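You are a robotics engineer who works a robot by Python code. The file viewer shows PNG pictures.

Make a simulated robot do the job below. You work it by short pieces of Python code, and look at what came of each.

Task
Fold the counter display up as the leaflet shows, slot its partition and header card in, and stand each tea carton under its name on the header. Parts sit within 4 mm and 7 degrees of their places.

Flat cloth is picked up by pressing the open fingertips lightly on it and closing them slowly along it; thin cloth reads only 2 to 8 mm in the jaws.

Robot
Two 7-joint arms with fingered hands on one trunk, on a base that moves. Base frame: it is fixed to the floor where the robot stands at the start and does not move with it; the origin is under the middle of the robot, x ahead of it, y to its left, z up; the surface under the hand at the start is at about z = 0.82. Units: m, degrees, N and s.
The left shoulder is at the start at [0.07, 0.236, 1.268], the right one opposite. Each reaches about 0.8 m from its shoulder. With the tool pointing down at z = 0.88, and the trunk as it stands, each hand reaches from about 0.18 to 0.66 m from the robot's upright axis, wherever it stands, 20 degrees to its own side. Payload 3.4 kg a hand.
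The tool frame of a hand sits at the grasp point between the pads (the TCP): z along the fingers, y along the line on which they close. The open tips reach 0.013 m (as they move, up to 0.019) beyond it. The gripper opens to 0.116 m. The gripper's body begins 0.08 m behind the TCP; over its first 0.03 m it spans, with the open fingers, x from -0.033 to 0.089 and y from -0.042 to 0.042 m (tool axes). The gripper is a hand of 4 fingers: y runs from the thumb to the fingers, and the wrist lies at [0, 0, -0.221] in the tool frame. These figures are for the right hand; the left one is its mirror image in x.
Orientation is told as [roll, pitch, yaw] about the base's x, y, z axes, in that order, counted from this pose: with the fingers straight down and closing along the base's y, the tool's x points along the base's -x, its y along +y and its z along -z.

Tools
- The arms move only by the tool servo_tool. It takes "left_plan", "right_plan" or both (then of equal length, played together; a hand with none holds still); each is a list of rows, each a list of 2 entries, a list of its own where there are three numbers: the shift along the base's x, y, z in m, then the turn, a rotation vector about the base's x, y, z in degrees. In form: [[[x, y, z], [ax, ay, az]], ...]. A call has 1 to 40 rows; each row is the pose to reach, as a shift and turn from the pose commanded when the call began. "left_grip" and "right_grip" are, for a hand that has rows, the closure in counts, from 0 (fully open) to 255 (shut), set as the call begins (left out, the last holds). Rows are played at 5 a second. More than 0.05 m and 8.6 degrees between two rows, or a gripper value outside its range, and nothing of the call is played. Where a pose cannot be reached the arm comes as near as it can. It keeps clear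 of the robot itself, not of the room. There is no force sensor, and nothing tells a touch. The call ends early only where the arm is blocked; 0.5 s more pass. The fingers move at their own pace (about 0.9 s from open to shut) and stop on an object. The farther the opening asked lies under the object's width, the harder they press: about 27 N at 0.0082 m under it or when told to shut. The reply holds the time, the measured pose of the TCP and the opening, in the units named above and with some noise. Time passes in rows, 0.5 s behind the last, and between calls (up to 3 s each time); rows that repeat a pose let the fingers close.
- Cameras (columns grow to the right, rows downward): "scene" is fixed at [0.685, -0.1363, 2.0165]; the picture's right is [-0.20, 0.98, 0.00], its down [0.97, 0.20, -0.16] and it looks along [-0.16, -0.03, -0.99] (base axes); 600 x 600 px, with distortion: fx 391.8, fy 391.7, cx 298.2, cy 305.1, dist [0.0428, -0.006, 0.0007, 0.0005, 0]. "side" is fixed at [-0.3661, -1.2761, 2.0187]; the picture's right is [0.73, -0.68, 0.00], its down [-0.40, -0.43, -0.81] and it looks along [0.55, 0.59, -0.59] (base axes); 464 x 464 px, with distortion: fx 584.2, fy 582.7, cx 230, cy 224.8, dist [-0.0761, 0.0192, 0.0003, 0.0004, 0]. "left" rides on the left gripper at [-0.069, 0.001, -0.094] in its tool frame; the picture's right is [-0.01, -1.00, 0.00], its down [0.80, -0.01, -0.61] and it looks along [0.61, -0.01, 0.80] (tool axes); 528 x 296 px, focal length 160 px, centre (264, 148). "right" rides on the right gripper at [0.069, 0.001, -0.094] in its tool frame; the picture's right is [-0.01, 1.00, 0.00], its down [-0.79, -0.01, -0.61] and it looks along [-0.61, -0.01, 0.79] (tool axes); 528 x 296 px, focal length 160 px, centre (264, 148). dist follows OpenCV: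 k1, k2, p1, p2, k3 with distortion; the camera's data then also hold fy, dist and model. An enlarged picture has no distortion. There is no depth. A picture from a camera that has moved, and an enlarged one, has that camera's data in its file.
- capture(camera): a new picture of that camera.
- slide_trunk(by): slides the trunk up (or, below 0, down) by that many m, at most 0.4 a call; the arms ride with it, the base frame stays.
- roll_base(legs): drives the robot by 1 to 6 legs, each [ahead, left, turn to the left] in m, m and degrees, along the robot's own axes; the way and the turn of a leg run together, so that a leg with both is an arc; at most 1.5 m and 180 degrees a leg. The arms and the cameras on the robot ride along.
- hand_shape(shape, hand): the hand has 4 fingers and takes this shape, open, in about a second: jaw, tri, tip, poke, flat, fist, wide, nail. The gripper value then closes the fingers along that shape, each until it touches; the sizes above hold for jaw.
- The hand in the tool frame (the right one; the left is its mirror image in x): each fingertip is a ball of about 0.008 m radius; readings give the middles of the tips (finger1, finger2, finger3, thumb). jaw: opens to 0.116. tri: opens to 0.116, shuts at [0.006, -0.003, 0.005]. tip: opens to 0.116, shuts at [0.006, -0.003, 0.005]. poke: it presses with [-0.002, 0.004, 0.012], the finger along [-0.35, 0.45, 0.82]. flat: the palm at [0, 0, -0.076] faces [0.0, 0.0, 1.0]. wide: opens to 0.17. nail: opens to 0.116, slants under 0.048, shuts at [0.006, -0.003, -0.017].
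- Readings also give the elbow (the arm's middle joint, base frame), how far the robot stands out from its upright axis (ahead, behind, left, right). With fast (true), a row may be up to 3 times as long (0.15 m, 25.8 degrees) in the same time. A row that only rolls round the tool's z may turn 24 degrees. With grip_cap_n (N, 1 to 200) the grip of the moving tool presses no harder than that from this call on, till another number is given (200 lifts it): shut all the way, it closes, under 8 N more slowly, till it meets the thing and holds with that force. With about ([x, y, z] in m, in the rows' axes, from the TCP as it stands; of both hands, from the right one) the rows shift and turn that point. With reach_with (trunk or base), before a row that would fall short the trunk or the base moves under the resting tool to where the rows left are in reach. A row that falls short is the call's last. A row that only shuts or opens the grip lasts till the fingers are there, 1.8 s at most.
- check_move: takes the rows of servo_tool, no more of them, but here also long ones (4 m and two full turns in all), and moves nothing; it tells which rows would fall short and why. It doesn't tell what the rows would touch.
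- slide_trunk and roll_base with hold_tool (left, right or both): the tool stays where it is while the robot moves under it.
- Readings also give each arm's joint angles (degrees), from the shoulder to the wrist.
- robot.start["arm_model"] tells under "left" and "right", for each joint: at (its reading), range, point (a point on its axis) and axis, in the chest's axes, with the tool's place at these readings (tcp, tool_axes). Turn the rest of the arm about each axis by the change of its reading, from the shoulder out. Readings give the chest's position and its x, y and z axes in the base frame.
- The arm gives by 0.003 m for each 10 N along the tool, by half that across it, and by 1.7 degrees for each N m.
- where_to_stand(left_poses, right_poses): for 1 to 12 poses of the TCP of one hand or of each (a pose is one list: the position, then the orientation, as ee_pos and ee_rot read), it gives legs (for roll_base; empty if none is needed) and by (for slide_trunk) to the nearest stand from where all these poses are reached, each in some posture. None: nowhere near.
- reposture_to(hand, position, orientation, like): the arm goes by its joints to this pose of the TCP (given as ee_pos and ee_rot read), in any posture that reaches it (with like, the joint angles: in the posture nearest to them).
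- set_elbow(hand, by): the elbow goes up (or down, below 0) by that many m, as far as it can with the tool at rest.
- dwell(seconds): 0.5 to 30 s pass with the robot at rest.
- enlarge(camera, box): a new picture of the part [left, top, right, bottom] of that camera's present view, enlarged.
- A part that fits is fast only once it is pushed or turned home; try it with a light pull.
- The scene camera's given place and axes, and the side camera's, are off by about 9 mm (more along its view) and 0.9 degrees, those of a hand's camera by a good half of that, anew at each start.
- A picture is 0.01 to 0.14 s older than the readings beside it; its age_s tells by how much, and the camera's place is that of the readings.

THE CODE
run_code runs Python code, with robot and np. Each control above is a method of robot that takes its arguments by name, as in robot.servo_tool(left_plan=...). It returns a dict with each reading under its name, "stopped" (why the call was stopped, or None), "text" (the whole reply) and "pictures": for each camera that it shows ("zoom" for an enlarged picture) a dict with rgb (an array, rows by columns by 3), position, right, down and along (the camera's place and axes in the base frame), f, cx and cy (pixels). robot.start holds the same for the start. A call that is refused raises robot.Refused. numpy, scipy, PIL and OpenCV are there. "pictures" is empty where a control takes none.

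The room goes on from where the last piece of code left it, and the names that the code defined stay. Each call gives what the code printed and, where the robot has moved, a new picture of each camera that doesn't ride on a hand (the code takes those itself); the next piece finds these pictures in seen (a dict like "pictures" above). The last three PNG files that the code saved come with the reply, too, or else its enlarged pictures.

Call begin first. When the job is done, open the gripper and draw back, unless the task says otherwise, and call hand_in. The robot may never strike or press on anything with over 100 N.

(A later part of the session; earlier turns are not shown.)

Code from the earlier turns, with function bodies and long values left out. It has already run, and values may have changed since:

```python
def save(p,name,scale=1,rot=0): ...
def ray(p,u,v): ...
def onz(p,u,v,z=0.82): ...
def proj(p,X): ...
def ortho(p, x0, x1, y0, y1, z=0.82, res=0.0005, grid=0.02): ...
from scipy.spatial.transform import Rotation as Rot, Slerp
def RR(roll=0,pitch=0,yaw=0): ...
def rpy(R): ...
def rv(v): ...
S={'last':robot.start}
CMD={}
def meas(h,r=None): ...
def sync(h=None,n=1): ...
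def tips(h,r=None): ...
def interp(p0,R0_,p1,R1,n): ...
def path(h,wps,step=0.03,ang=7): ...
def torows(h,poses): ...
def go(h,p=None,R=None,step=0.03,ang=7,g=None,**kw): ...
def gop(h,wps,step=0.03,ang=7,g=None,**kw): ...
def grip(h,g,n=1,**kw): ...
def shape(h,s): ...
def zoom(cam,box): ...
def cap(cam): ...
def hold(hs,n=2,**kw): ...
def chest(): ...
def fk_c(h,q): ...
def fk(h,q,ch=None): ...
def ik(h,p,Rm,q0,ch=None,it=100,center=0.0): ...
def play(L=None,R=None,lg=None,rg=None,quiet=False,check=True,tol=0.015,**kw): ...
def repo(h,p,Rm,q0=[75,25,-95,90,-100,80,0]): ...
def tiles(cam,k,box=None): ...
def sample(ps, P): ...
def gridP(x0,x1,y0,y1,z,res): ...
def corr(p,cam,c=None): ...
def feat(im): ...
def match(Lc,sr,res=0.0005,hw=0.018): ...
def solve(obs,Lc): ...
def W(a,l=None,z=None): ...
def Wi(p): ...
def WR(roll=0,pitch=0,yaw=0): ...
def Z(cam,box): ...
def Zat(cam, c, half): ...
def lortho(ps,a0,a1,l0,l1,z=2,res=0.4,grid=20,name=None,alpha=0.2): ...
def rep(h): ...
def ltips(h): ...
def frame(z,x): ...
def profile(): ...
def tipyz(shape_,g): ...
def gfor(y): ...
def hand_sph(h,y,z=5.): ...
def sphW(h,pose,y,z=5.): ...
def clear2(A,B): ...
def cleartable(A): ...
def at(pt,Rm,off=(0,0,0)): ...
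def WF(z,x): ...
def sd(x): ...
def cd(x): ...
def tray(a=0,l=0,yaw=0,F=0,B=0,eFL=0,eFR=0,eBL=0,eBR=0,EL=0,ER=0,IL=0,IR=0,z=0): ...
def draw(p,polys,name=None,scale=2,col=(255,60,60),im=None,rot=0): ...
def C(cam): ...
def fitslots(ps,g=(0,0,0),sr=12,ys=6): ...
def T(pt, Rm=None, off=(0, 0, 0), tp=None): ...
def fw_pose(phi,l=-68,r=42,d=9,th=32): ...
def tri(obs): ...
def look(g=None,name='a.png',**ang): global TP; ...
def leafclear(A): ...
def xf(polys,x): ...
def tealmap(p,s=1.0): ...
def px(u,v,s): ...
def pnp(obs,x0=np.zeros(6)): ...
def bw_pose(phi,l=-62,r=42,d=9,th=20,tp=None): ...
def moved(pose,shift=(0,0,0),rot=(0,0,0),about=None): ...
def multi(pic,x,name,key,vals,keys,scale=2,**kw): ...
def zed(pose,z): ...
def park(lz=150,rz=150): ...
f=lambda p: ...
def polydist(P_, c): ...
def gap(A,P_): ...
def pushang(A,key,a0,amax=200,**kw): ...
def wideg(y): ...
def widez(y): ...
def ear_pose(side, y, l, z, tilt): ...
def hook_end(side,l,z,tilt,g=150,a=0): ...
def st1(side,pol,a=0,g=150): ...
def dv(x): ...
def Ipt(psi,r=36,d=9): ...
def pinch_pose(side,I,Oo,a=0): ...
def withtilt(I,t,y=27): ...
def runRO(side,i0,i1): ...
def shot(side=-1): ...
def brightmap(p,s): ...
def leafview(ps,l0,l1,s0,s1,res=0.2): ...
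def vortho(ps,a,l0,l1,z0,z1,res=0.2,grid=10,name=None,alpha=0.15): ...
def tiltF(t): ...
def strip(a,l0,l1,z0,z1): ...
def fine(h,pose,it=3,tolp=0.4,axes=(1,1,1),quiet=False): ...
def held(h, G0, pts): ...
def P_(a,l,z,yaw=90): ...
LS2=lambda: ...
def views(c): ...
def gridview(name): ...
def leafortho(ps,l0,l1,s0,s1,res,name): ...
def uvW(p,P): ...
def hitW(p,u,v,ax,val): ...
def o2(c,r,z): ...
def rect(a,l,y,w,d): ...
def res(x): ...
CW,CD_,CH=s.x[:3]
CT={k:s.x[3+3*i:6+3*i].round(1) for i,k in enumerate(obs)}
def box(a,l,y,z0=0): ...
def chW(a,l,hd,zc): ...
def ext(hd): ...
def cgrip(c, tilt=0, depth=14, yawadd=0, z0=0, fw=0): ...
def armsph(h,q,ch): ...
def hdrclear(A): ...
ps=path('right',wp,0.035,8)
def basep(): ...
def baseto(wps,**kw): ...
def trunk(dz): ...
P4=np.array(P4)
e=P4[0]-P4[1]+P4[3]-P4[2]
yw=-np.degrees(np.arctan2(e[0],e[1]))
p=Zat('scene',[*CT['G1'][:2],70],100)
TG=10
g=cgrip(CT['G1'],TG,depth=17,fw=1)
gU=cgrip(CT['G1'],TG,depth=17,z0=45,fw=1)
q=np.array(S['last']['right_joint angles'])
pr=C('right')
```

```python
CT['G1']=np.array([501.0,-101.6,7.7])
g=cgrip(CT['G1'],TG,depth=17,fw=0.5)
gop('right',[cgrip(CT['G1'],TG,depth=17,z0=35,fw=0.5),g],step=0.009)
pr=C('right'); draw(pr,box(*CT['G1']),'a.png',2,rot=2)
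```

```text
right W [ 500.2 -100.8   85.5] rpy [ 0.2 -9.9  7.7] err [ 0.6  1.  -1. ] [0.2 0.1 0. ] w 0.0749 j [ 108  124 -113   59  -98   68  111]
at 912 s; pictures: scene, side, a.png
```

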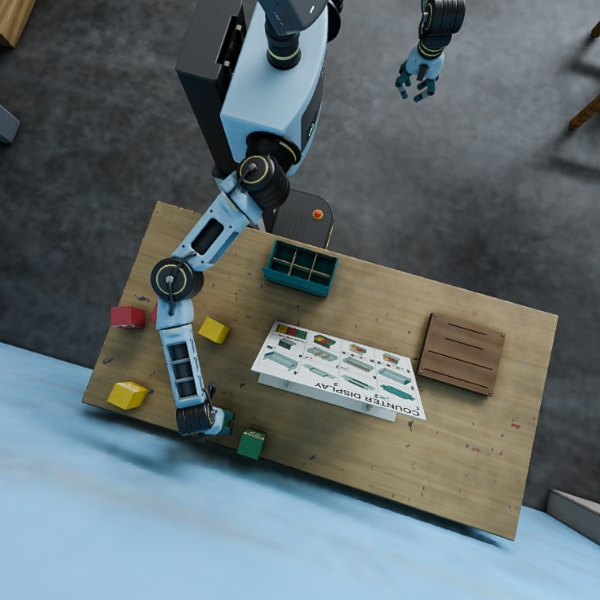

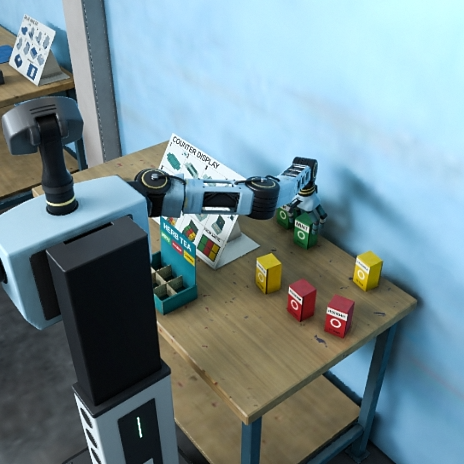

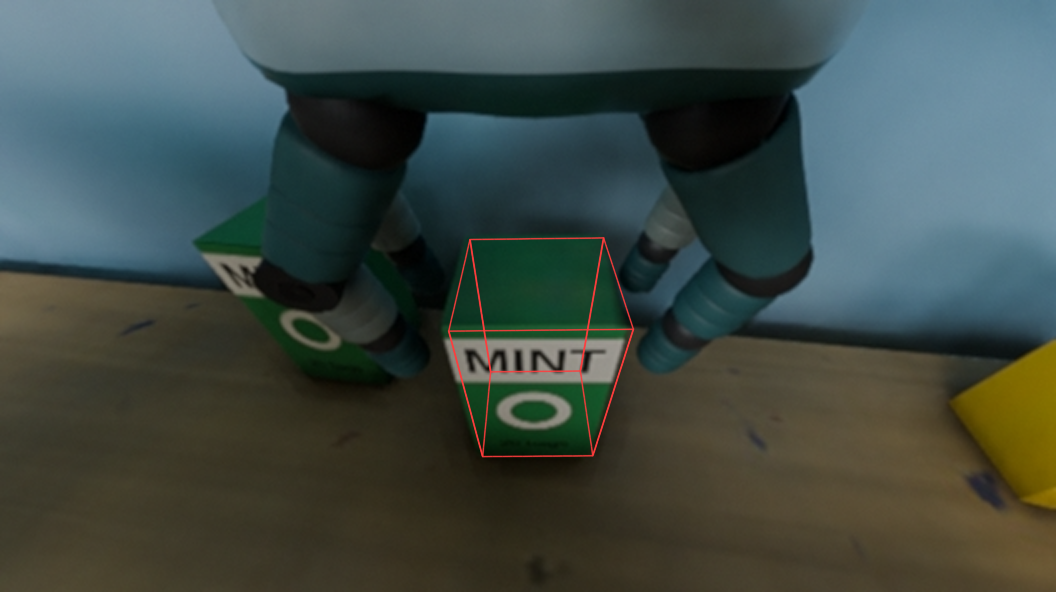

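```python
def mavg(h,n=4):
    P=[];Rs=[]
    for k in range(n):
        S['last']=robot.dwell(seconds=0.5); p,Rm=meas(h); P.append(p); Rs.append(Rm)
    return np.mean(P,0),Rot.from_matrix(np.array(Rs)).mean().as_matrix()
grip('right',gfor(39.5),n=2,quiet=True,grip_cap_n=12)
grip('right',255,n=5,grip_cap_n=12)
GC=mavg('right'); print(Wi(GC[0]),S['last']['right_fingertips'])
pr=Zat('right',[*CT['G1'][:2],60],130); draw(pr,box(*CT['G1']),'a.png',2,rot=2)
gop('right',[moved(CMD['right'],(0,0,15))],step=0.005)
gop('right',[moved(CMD['right'],(-5,0,45))],step=0.015)
def hbox(G0,c):
    return [np.array(held('right',G0,np.array(b,float))) for b in box(*c)]
HB=hbox(GC,CT['G1'])
pr=Zat('right',HB[0].mean(0)+[0,0,60],130); draw(pr,HB,'b.png',2,rot=2)
p=Zat('side',HB[0].mean(0)+[0,0,50],100); draw(p,HB,'c.png',2)
```

```text
right W [ 500.  -100.8   85.4] rpy [ 0.2 -9.9  7.7] err [ 0.4  1.  -1.1] [0.2 0.1 0. ] w 0.0517 j [ 108  124 -113   59  -98   68  111]
[ 500.0215 -100.7875   85.4   ] [[0.0194, 0.0336, 0.0046], [-0.0188, 0.0336, 0.0046], [-0.018, -0.0343, 0.0034], [0.0196, -0.0335, 0.0036]]
right W [ 500.2 -101.3  101.2] rpy [ 0.2 -9.9  7.7] err [ 0.5  0.5 -0.3] [0.2 0.1 0. ] w 0.0517 j [ 109  125 -110   60 -100   71  111]
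right W [495.5 -99.8 145.2] rpy [ 0.2 -9.9  7.7] err [ 0.9  2.  -1.3] [0.2 0.1 0. ] w 0.0517 j [ 102  127 -101   66 -100   76  113]
at 920 s; pictures: scene, side, a.png, b.png, c.png
```

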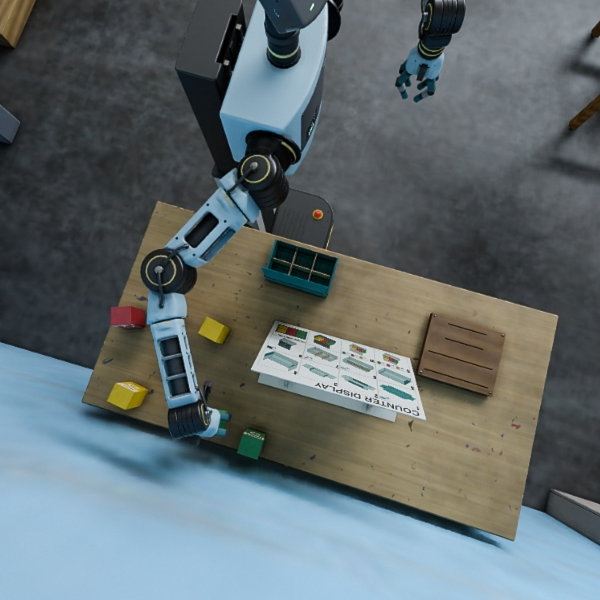

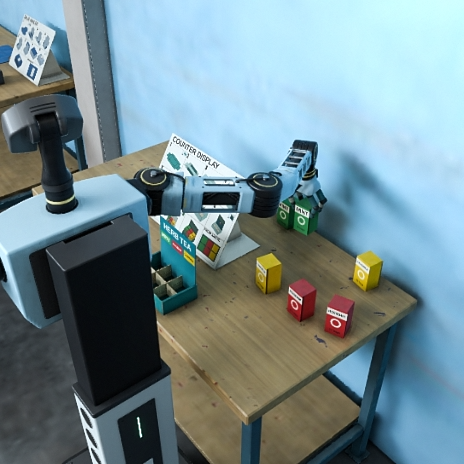

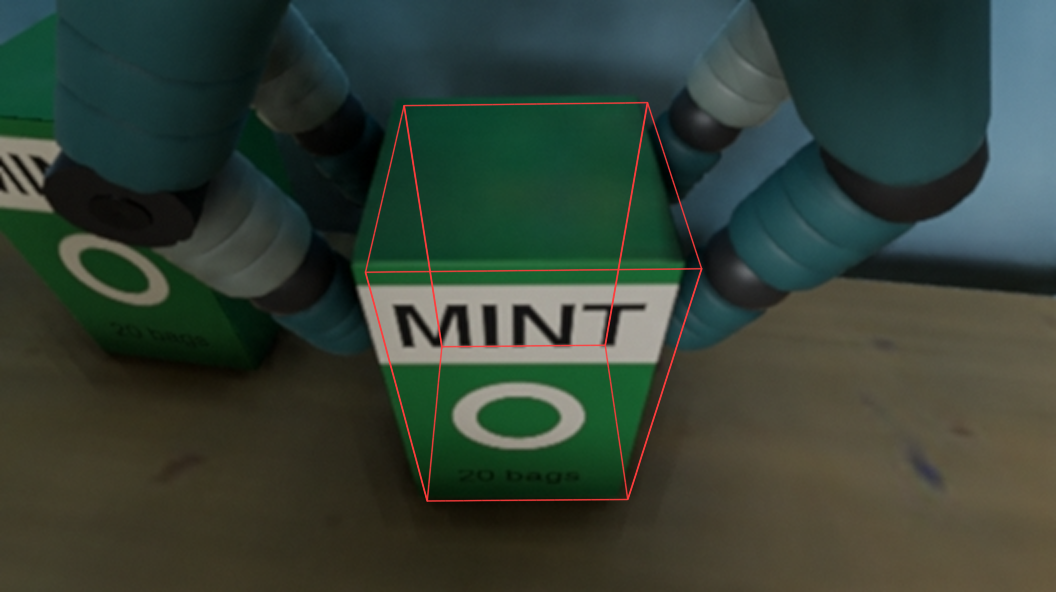

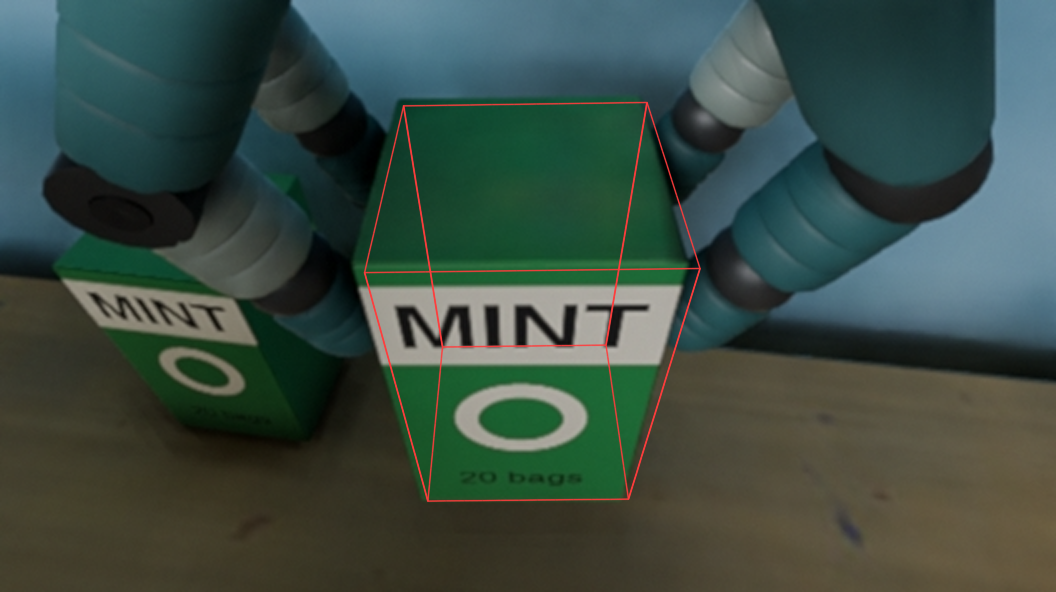

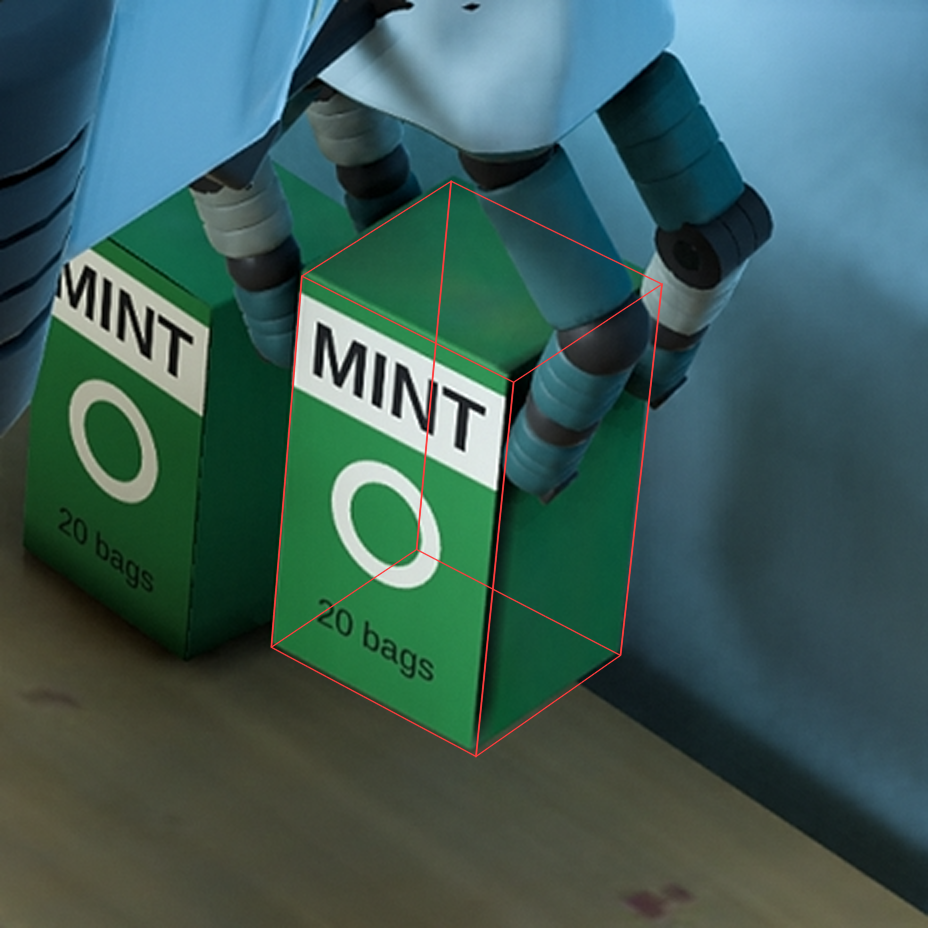

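```python
CT['G1']=np.array([502.0,-99.9,7.7]); HC=CT['G1'].copy()
def cpose(a,l,z0,y=0,rot=(0,0,0),about=None):
    # hand pose that puts the held carton (HC at grasp GC) with its bottom centre at (a,l,z0), yaw y
    P=moved(GC,(a-HC[0],l-HC[1],z0),(0,0,y-HC[2]),about=[HC[0],HC[1],0])
    if np.any(rot): P=moved(P,(0,0,0),rot,about=about if about is not None else [a,l,z0])
    return P
def cnow():
    HB=hbox(GC,HC); b=HB[0].mean(0); t=HB[1].mean(0); e=HB[0][0]-HB[0][1]
    print('carton bottom',b.round(1),'top',t.round(1),'yaw',round(-np.degrees(np.arctan2(e[0],e[1])),2)); return HB
gop('right',[cpose(495,-100,130,0)],step=0.015)
baseto([(-330,-270,90.9)])
b=basep(); gop('right',[cpose(b[0]+745,b[1]+110,130,0)],step=0.015)
baseto([(-745,-280,90.9)])
HB=cnow()
```

```text
right W [ 494.5 -100.6  215.1] rpy [ 0.2 -9.8  0.2] err [ 1.6 -0.  -0.3] [-0.   0.1  0.2] w 0.0517 j [  97  126  -89   68 -102   86  122]
base [-332.8 -266.2   90.7] None []
right W [ 456.2 -190.   215.3] rpy [ 0.2 -9.8  0.2] err [0. 0. 0.] [0. 0. 0.] w 0.0517 j [  97  126  -89   68 -102   86  122]
right W [ 409.  -157.   214.7] rpy [ 0.1 -9.9  0.1] err [-1.1 -0.2 -0.7] [-0.1 -0.   0.1] w 0.0517 j [  96  131  -90   84 -101   87  133]
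base [-741.7 -279.8   90.3] None []
right W [   0.5 -173.4  214. ] rpy [ 0.2 -9.8 -0.2] err [0. 0. 0.] [0. 0. 0.] w 0.0517 j [  96  131  -90   84 -101   87  133]
carton bottom [   2.5 -172.8  128.6] top [   2.6 -172.8  227.1] yaw -0.2
at 928 s; pictures: scene, side
```

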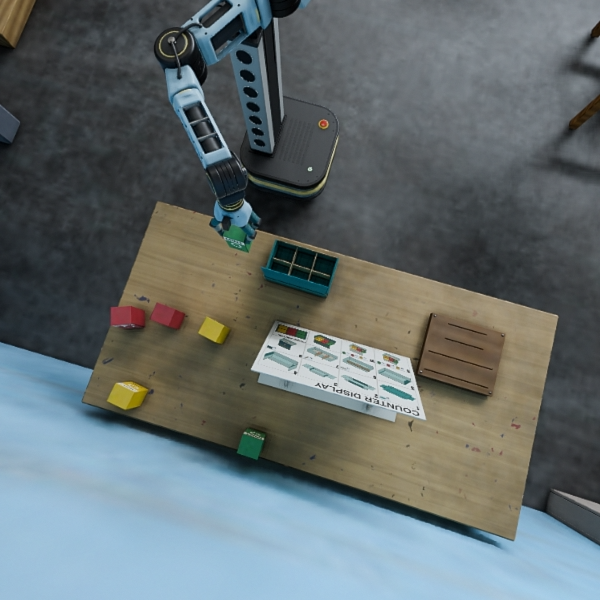

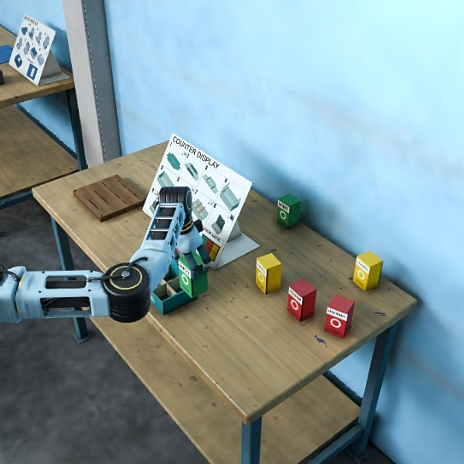

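```python
gridview('a.png')
baseto([(-742,-120,90.3)])
gop('right',[cpose(5,66,110,-0.8),cpose(28,66,75,-0.8)],step=0.015)
HB=cnow()
def cells(z=47):
    return [[[8.3,93,z],[3.0,-86,z],[1.1,-86,z],[6.4,93,z]], [[61.6,35.4,z],[61.6,33.5,z],[-50.4,34.3,z],[-50.4,36.2,z]],[[59.8,-27.1,z],[59.8,-29,z],[-52,-27.8,z],[-52,-25.9,z]],
            [[62,97.3,54],[-52,98,54],[-54,-91.8,54],[60,-92.3,54]]]
pr=Zat('right',[10,60,55],100); im=draw(pr,cells(),None,2,col=(60,255,255)); draw(pr,HB,'b.png',2,rot=2,im=im)
p=Zat('side',[20,50,80],110); im=draw(p,cells(),None,2,col=(60,255,255)); draw(p,HB,'c.png',2,im=im)
```

```text
base [-739.4 -118.4   90.4] None []
right W [  0.5 -11.7 215.3] rpy [ 0.2 -9.8 -0.2] err [0. 0. 0.] [0. 0. 0.] w 0.0517 j [  96  131  -90   84 -101   87  133]
right W [ 25.6  64.4 160.8] rpy [  0.1 -10.   -0.7] err [-0.3 -1.   0.4] [-0.1 -0.1  0.1] w 0.0517 j [  97  115 -101   70  -98   77  138]
carton bottom [27.9 64.8 75.4] top [ 27.7  65.  173.9] yaw -0.72
at 933 s; pictures: scene, side, a.png, b.png, c.png
```

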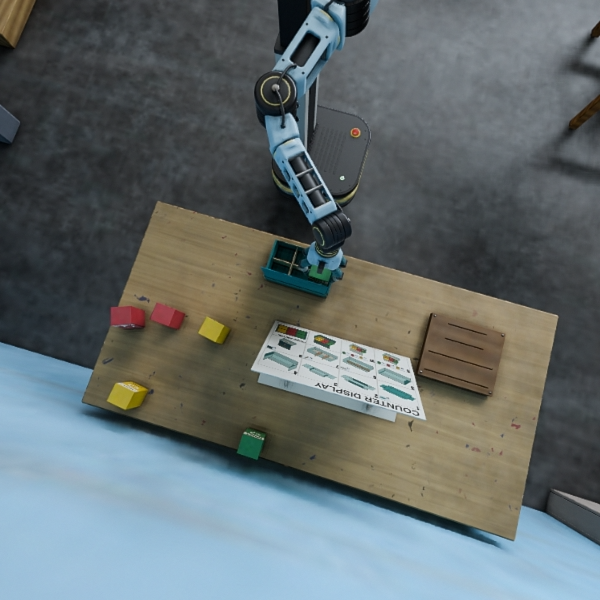

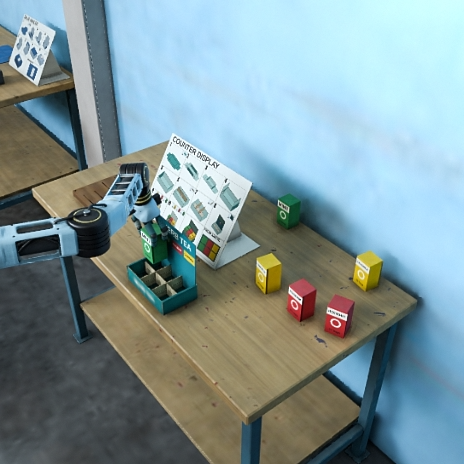

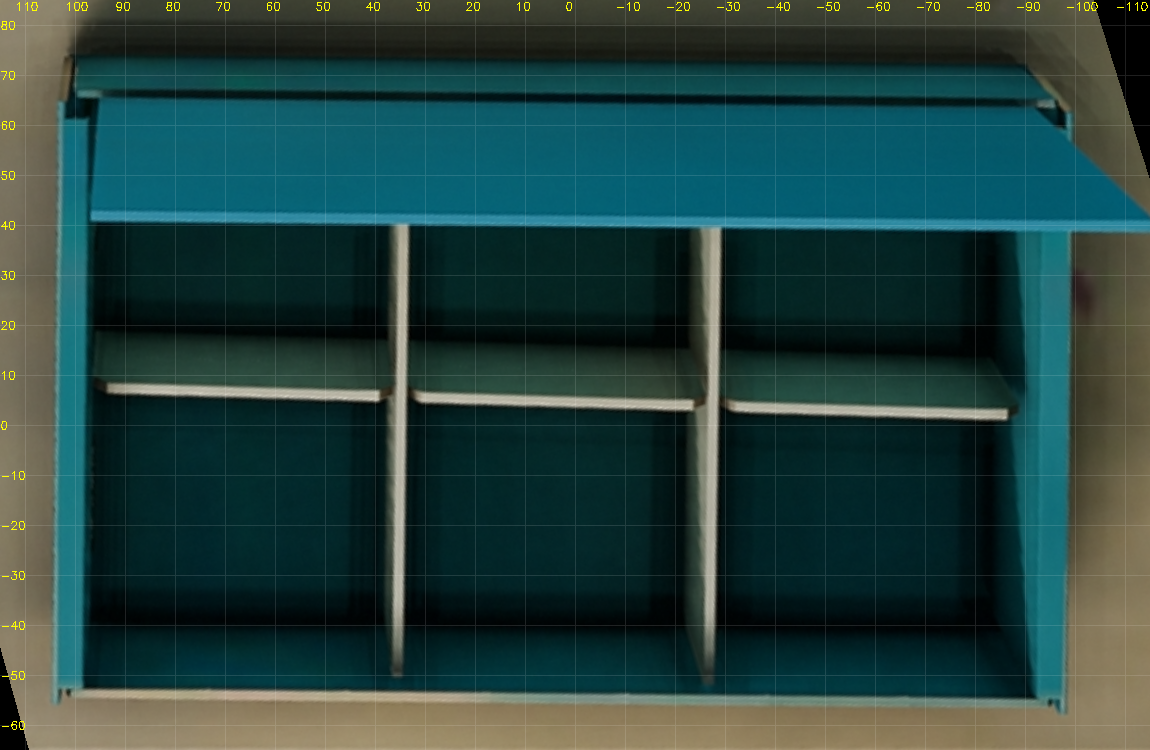

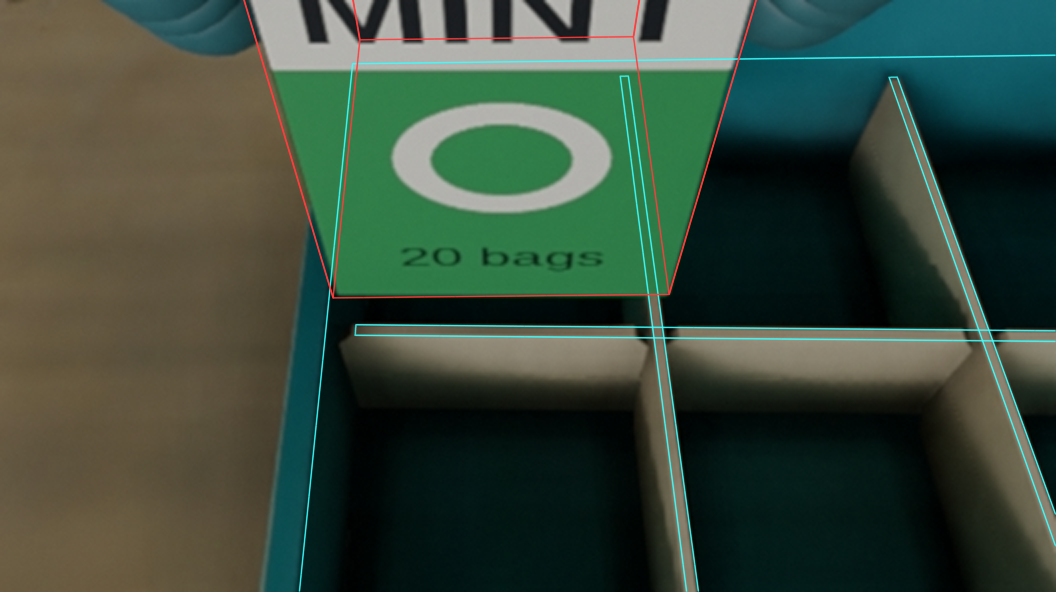

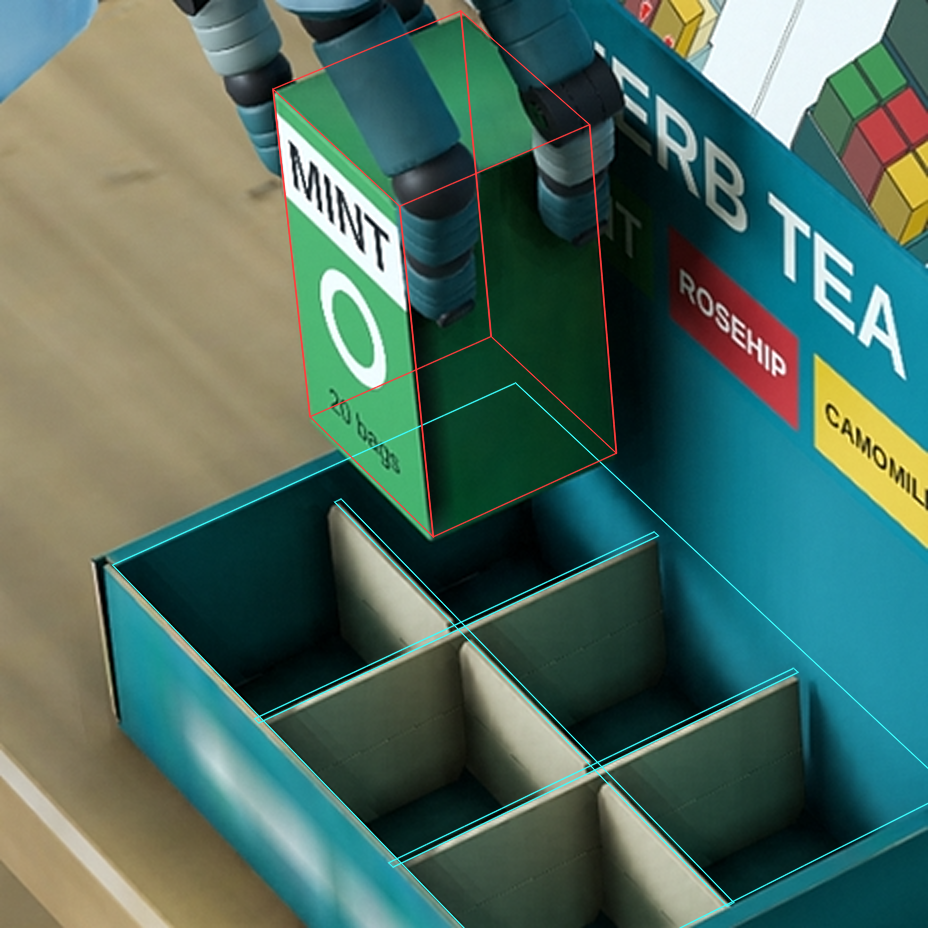

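```python
def cview(c,scene=False):
    HB=cnow()
    pr=Zat('right',c,70); im=draw(pr,cells(),None,2,col=(60,255,255)); draw(pr,HB[:1],'b.png',2,rot=2,im=im)
    p=Zat('side',np.array(c)+[10,0,10],100); draw(p,HB,'c.png',2)
    if scene: gridview('a.png')
gop('right',[cpose(35.6,66.8,62,-1.1),cpose(35.6,66.8,56.5,-1.1)],step=0.004)
gop('right',[cpose(35.6,66.8,51,-1.1)],step=0.002)
cview([10,66,50])
```

```text
right W [ 32.7  65.6 139.6] rpy [ 0.1 -9.9 -1.2] err [-0.9 -0.6 -2.3] [-0.1  0.  -0.1] w 0.0517 j [  97  113 -105   66  -96   74  137]
right W [ 32.2  65.2 136.6] rpy [ 0.  -9.9 -1.2] err [-1.3 -1.1  0.2] [-0.2  0.  -0.1] w 0.0517 j [  97  113 -106   66  -96   73  137]
carton bottom [34.3 65.4 51.2] top [ 34.3  65.8 149.7] yaw -1.23
at 936 s; pictures: scene, side, b.png, c.png
```

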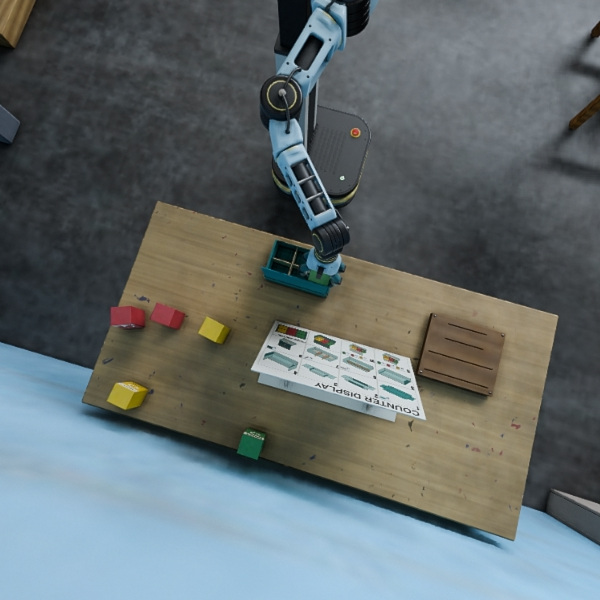

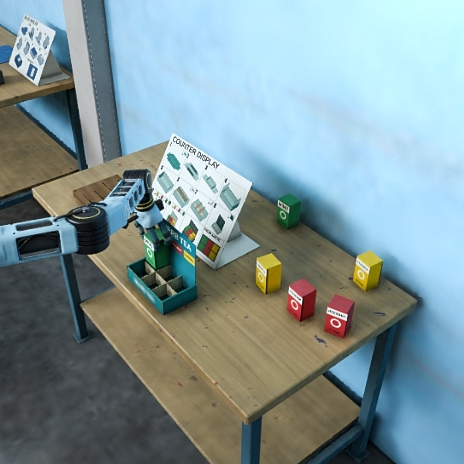

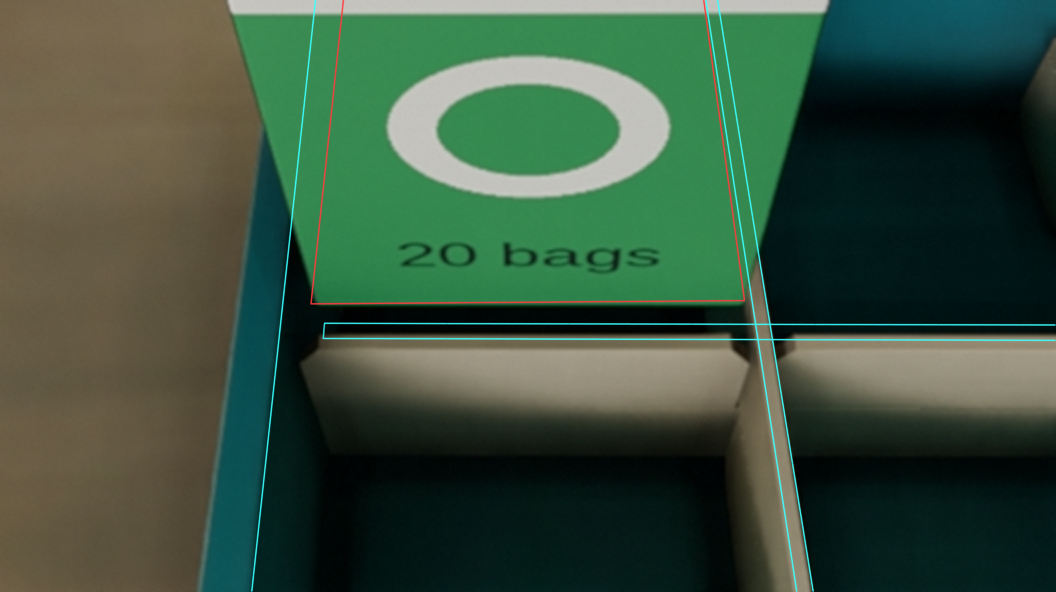

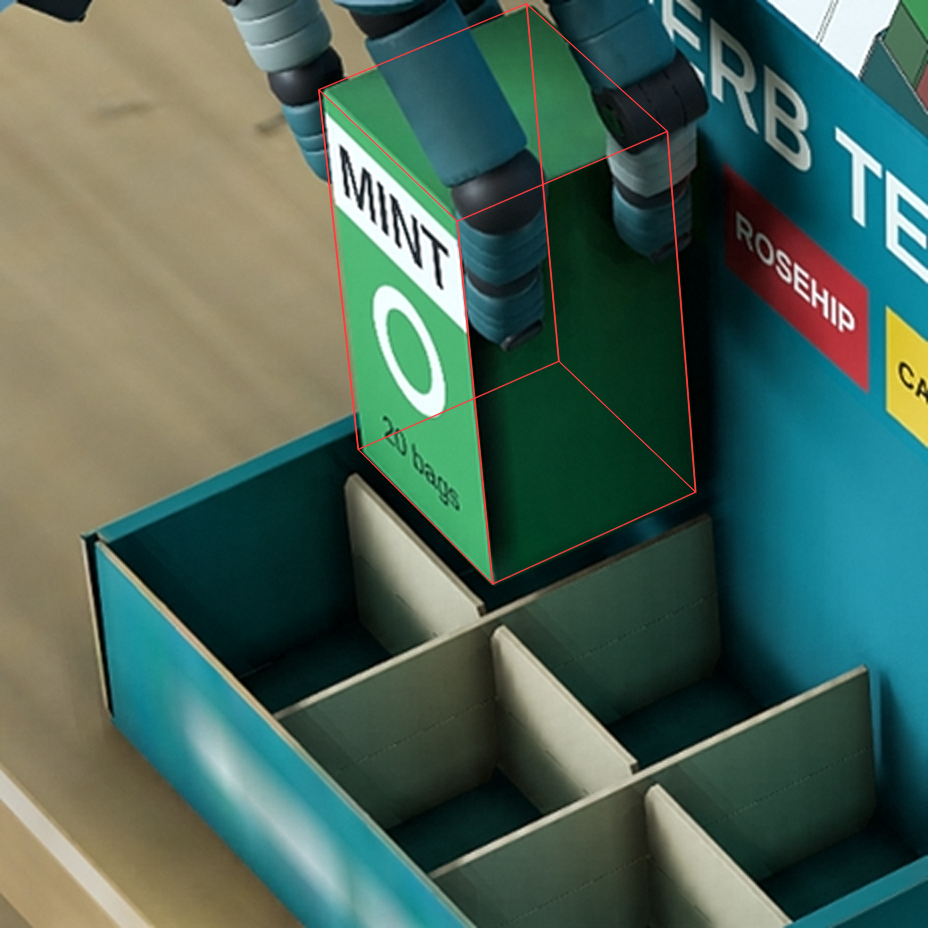

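```python
gop('right',[cpose(35.6,67.6,49,-1.1),cpose(35.6,67.6,41,-1.1)],step=0.002)
gop('right',[cpose(35.0,67.4,25,-1.1)],step=0.004)
cview([10,66,50])
```

```text
right W [ 32.1  66.4 125.9] rpy [ 0.1 -9.9 -1.2] err [-1.4 -0.6 -0.5] [-0.1  0.  -0.1] w 0.0519 j [  97  112 -109   65  -95   71  137]
right W [ 35.3  66.7 109.6] rpy [ 0.1 -9.9 -1.2] err [ 2.4 -0.2 -0.8] [-0.1  0.  -0.1] w 0.0519 j [  99  112 -113   64  -94   69  137]
carton bottom [37.4 67.1 24.2] top [ 37.4  67.3 122.7] yaw -1.22
at 939 s; pictures: scene, side, b.png, c.png
```

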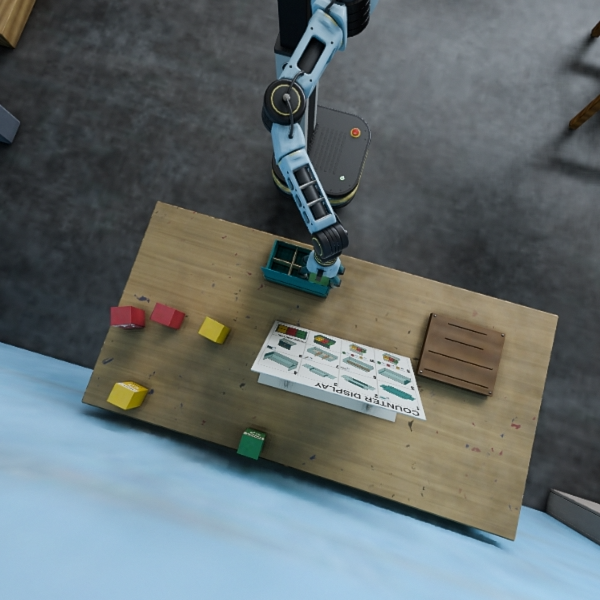

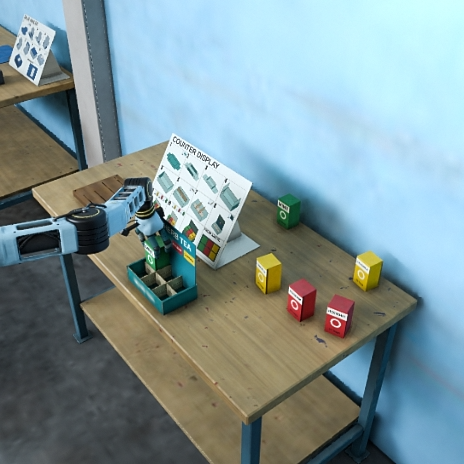

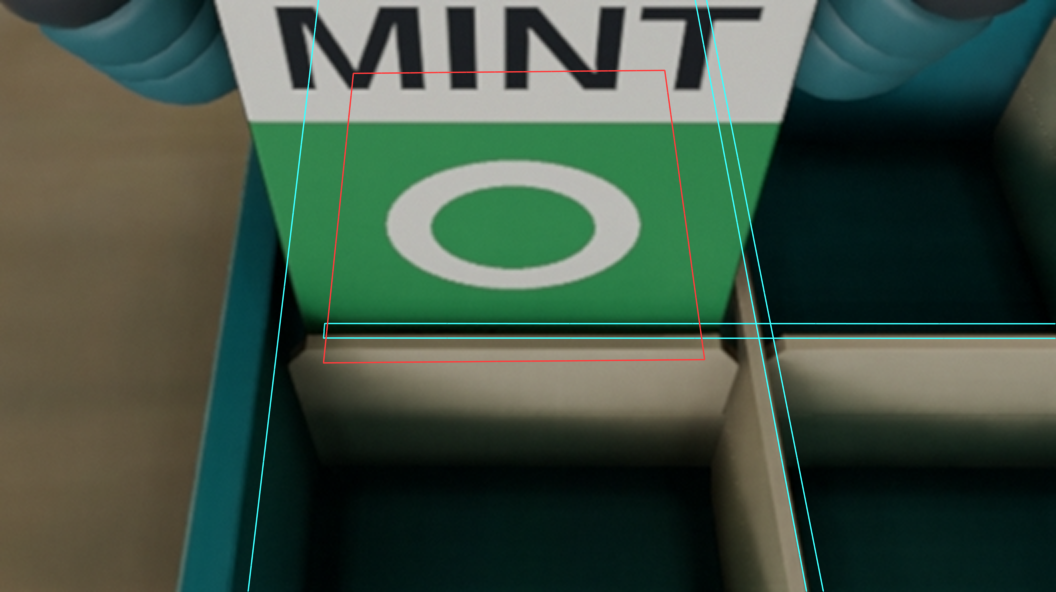

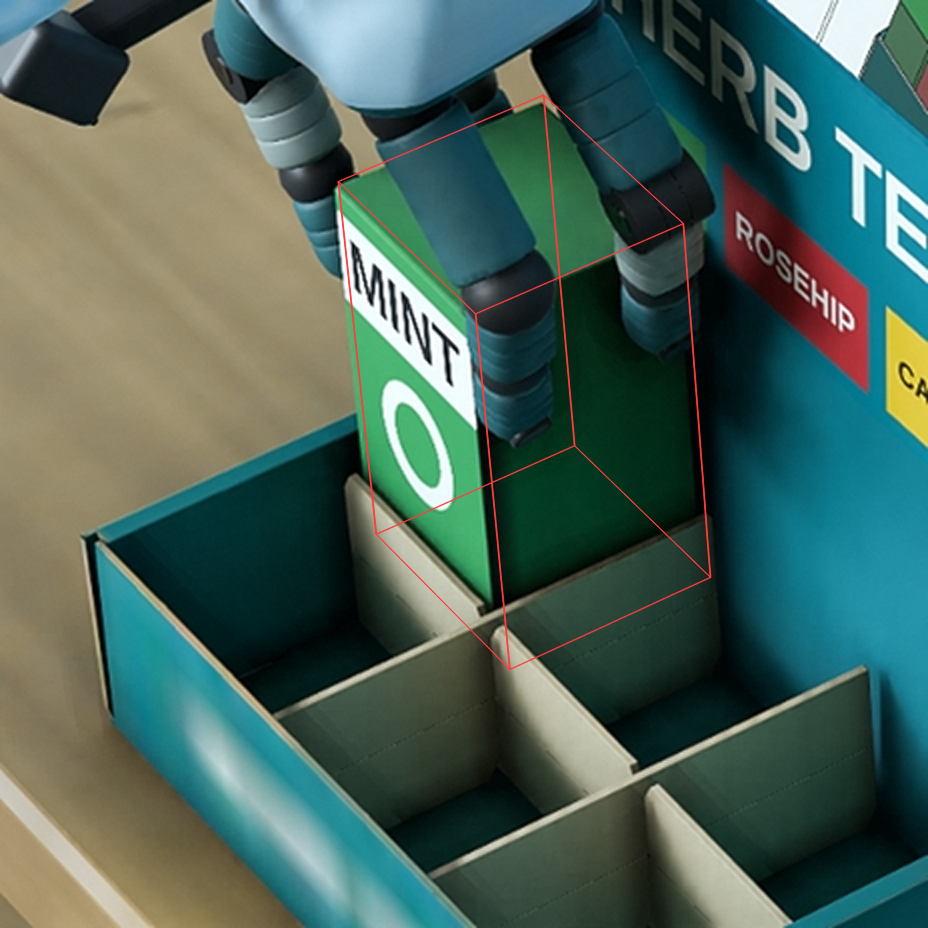

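```python
gop('right',[cpose(34.4,67.2,8,-1.1)],step=0.004)
for z in [4,2.3,1.2]:
    gop('right',[cpose(34.4,67.2,z,-1.1)]*2,step=0.002)
cnow()
grip('right',gfor(43),n=4)
gop('right',[moved(CMD['right'],(-5,0,40))],step=0.01)
gop('right',[moved(CMD['right'],(-40,0,50))],step=0.02)
gridview('a.png')
p=Zat('side',[20,10,70],140); save(p,'c.png',2)
```

```text
right W [31.8 66.2 93.5] rpy [ 0.  -9.9 -1.2] err [-0.5 -0.4  0.1] [-0.2  0.  -0.1] w 0.0519 j [  99  110 -117   63  -92   66  137]
right W [32.  65.3 90.2] rpy [ 0.1 -9.9 -1.2] err [-0.3 -1.3  0.8] [-0.1  0.  -0.1] w 0.0519 j [  99  110 -118   62  -92   65  137]
right W [33.3 66.2 88.3] rpy [ 0.1 -9.9 -1.2] err [ 1.  -0.5  0.6] [-0.1  0.  -0.1] w 0.0519 j [ 100  110 -118   62  -91   64  137]
right W [32.6 66.3 87.2] rpy [  0.  -10.   -1.2] err [ 0.3 -0.3  0.6] [-0.2 -0.1 -0.1] w 0.0519 j [  99  110 -118   62  -91   64  137]
carton bottom [34.8 66.6  1.8] top [ 34.7  66.9 100.3] yaw -1.23
right W [32.  64.7 85.5] rpy [ 0.1 -9.9 -1.2] err [-0.3 -1.9 -1.1] [-0.1  0.  -0.1] w 0.0686 j [ 100  110 -119   62  -91   64  137]
right W [ 26.3  66.1 125.4] rpy [  0.1 -10.   -1.2] err [-1.  -0.5 -1.2] [-0.1 -0.1 -0.1] w 0.0686 j [  96  113 -108   68  -95   71  138]
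right W [-12.1  64.9 175.9] rpy [  0.1 -10.1  -1.2] err [ 0.6 -1.7 -0.7] [-0.1 -0.2 -0.1] w 0.0686 j [  94  122  -97   84 -100   81  146]
at 946 s; pictures: scene, side, a.png, c.png
```

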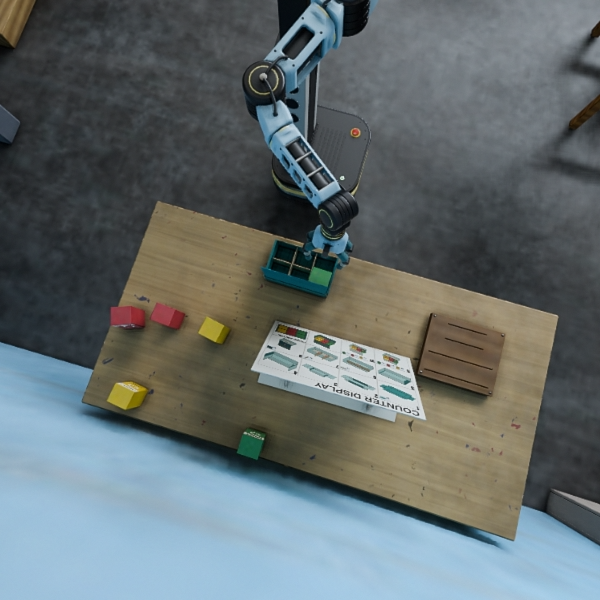

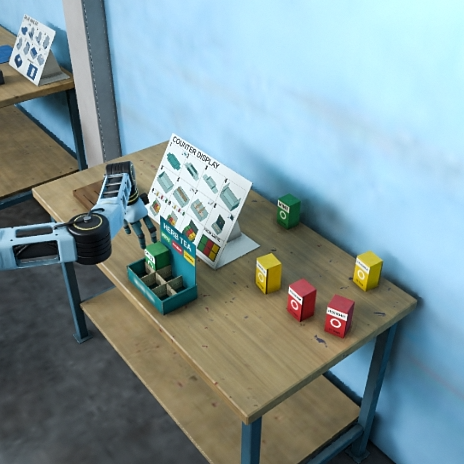

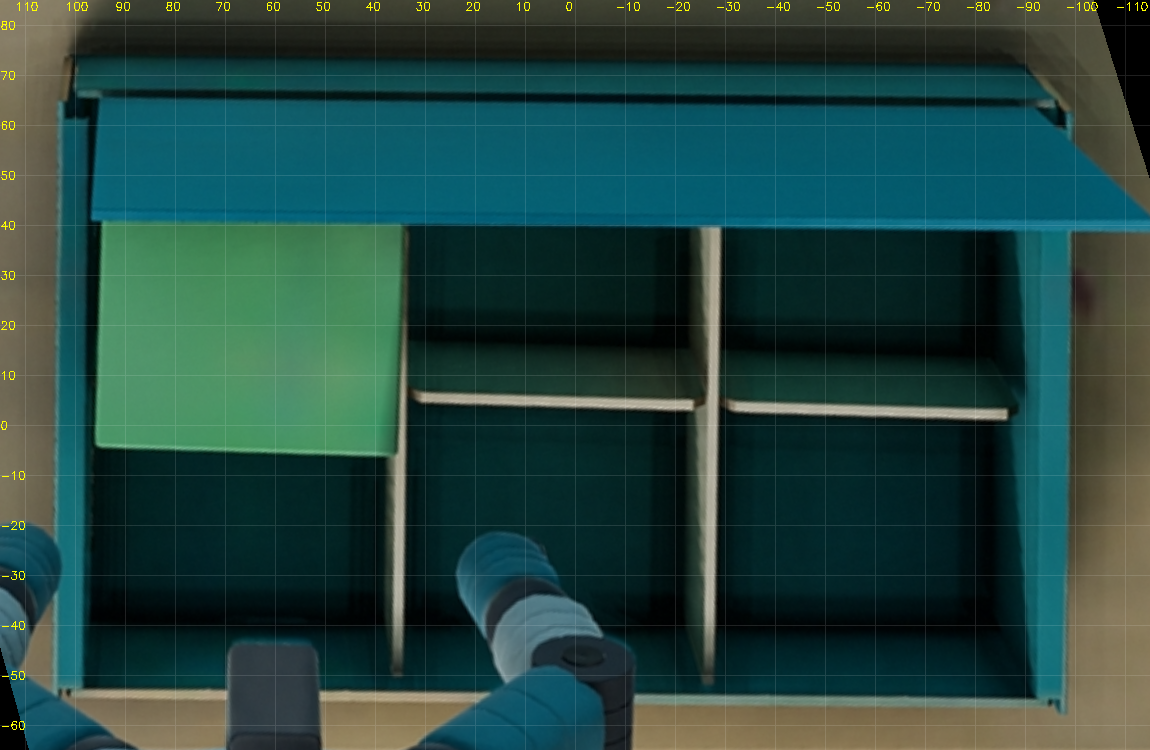

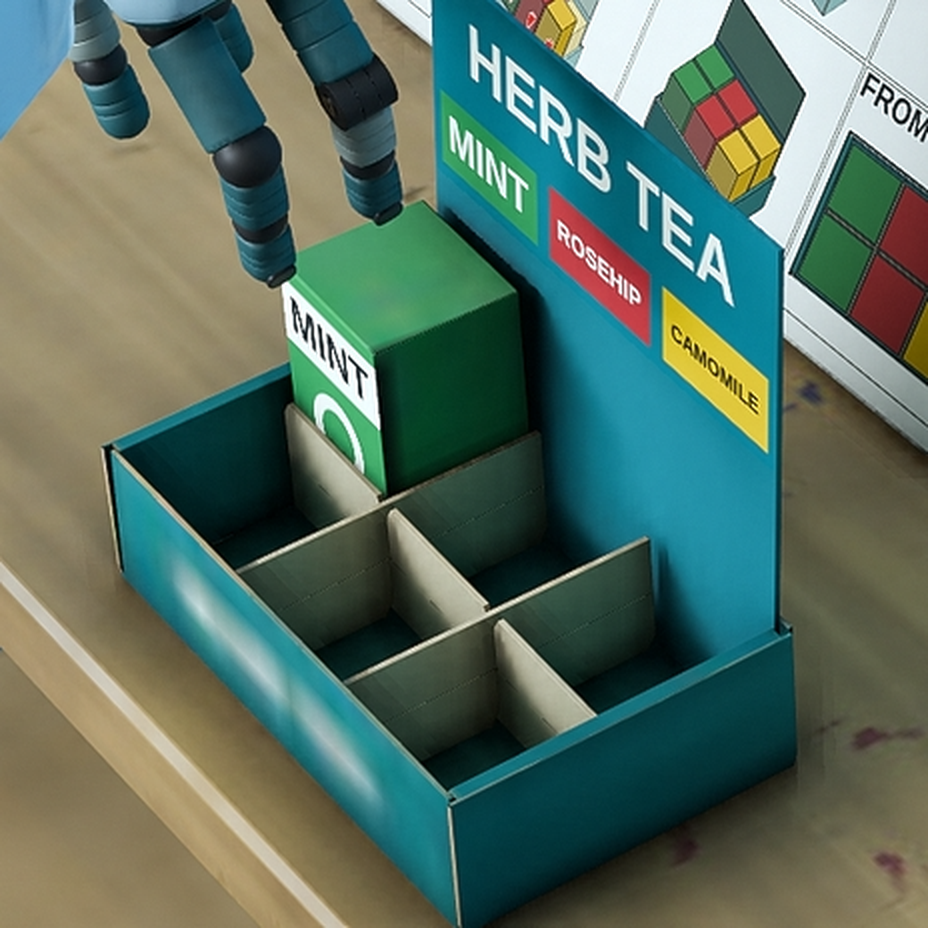

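```python
baseto([(-739,-355,90.4),(-492,-355,90.4)])
k='Y1'; TG=10
gop('right',[cgrip(CT[k],TG,depth=17,z0=85),cgrip(CT[k],TG,depth=17,z0=45)],step=0.02,g=gfor(47))
pr=C('right'); draw(pr,box(*CT['Y1'])+box(*CT['R1'])+box(*CT['G2'])+box(*CT['Y2']),'a.png',2,rot=2)
```

```text
base [-493.4 -350.    90.5] None []
right W [ 238.4 -169.3  175. ] rpy [ 0.  -9.9 -1.5] err [0. 0. 0.] [0. 0. 0.] w 0.0686 j [  94  121  -97   84 -100   81  146]
right W [ 262.7 -186.3  131.4] rpy [  0.  -10.1 -10.6] err [ 0.9  0.5 -0.1] [-0.  -0.1  0.1] w 0.0757 j [  94  118 -105   75  -98   73  150]
at 952 s; pictures: scene, side, a.png
```

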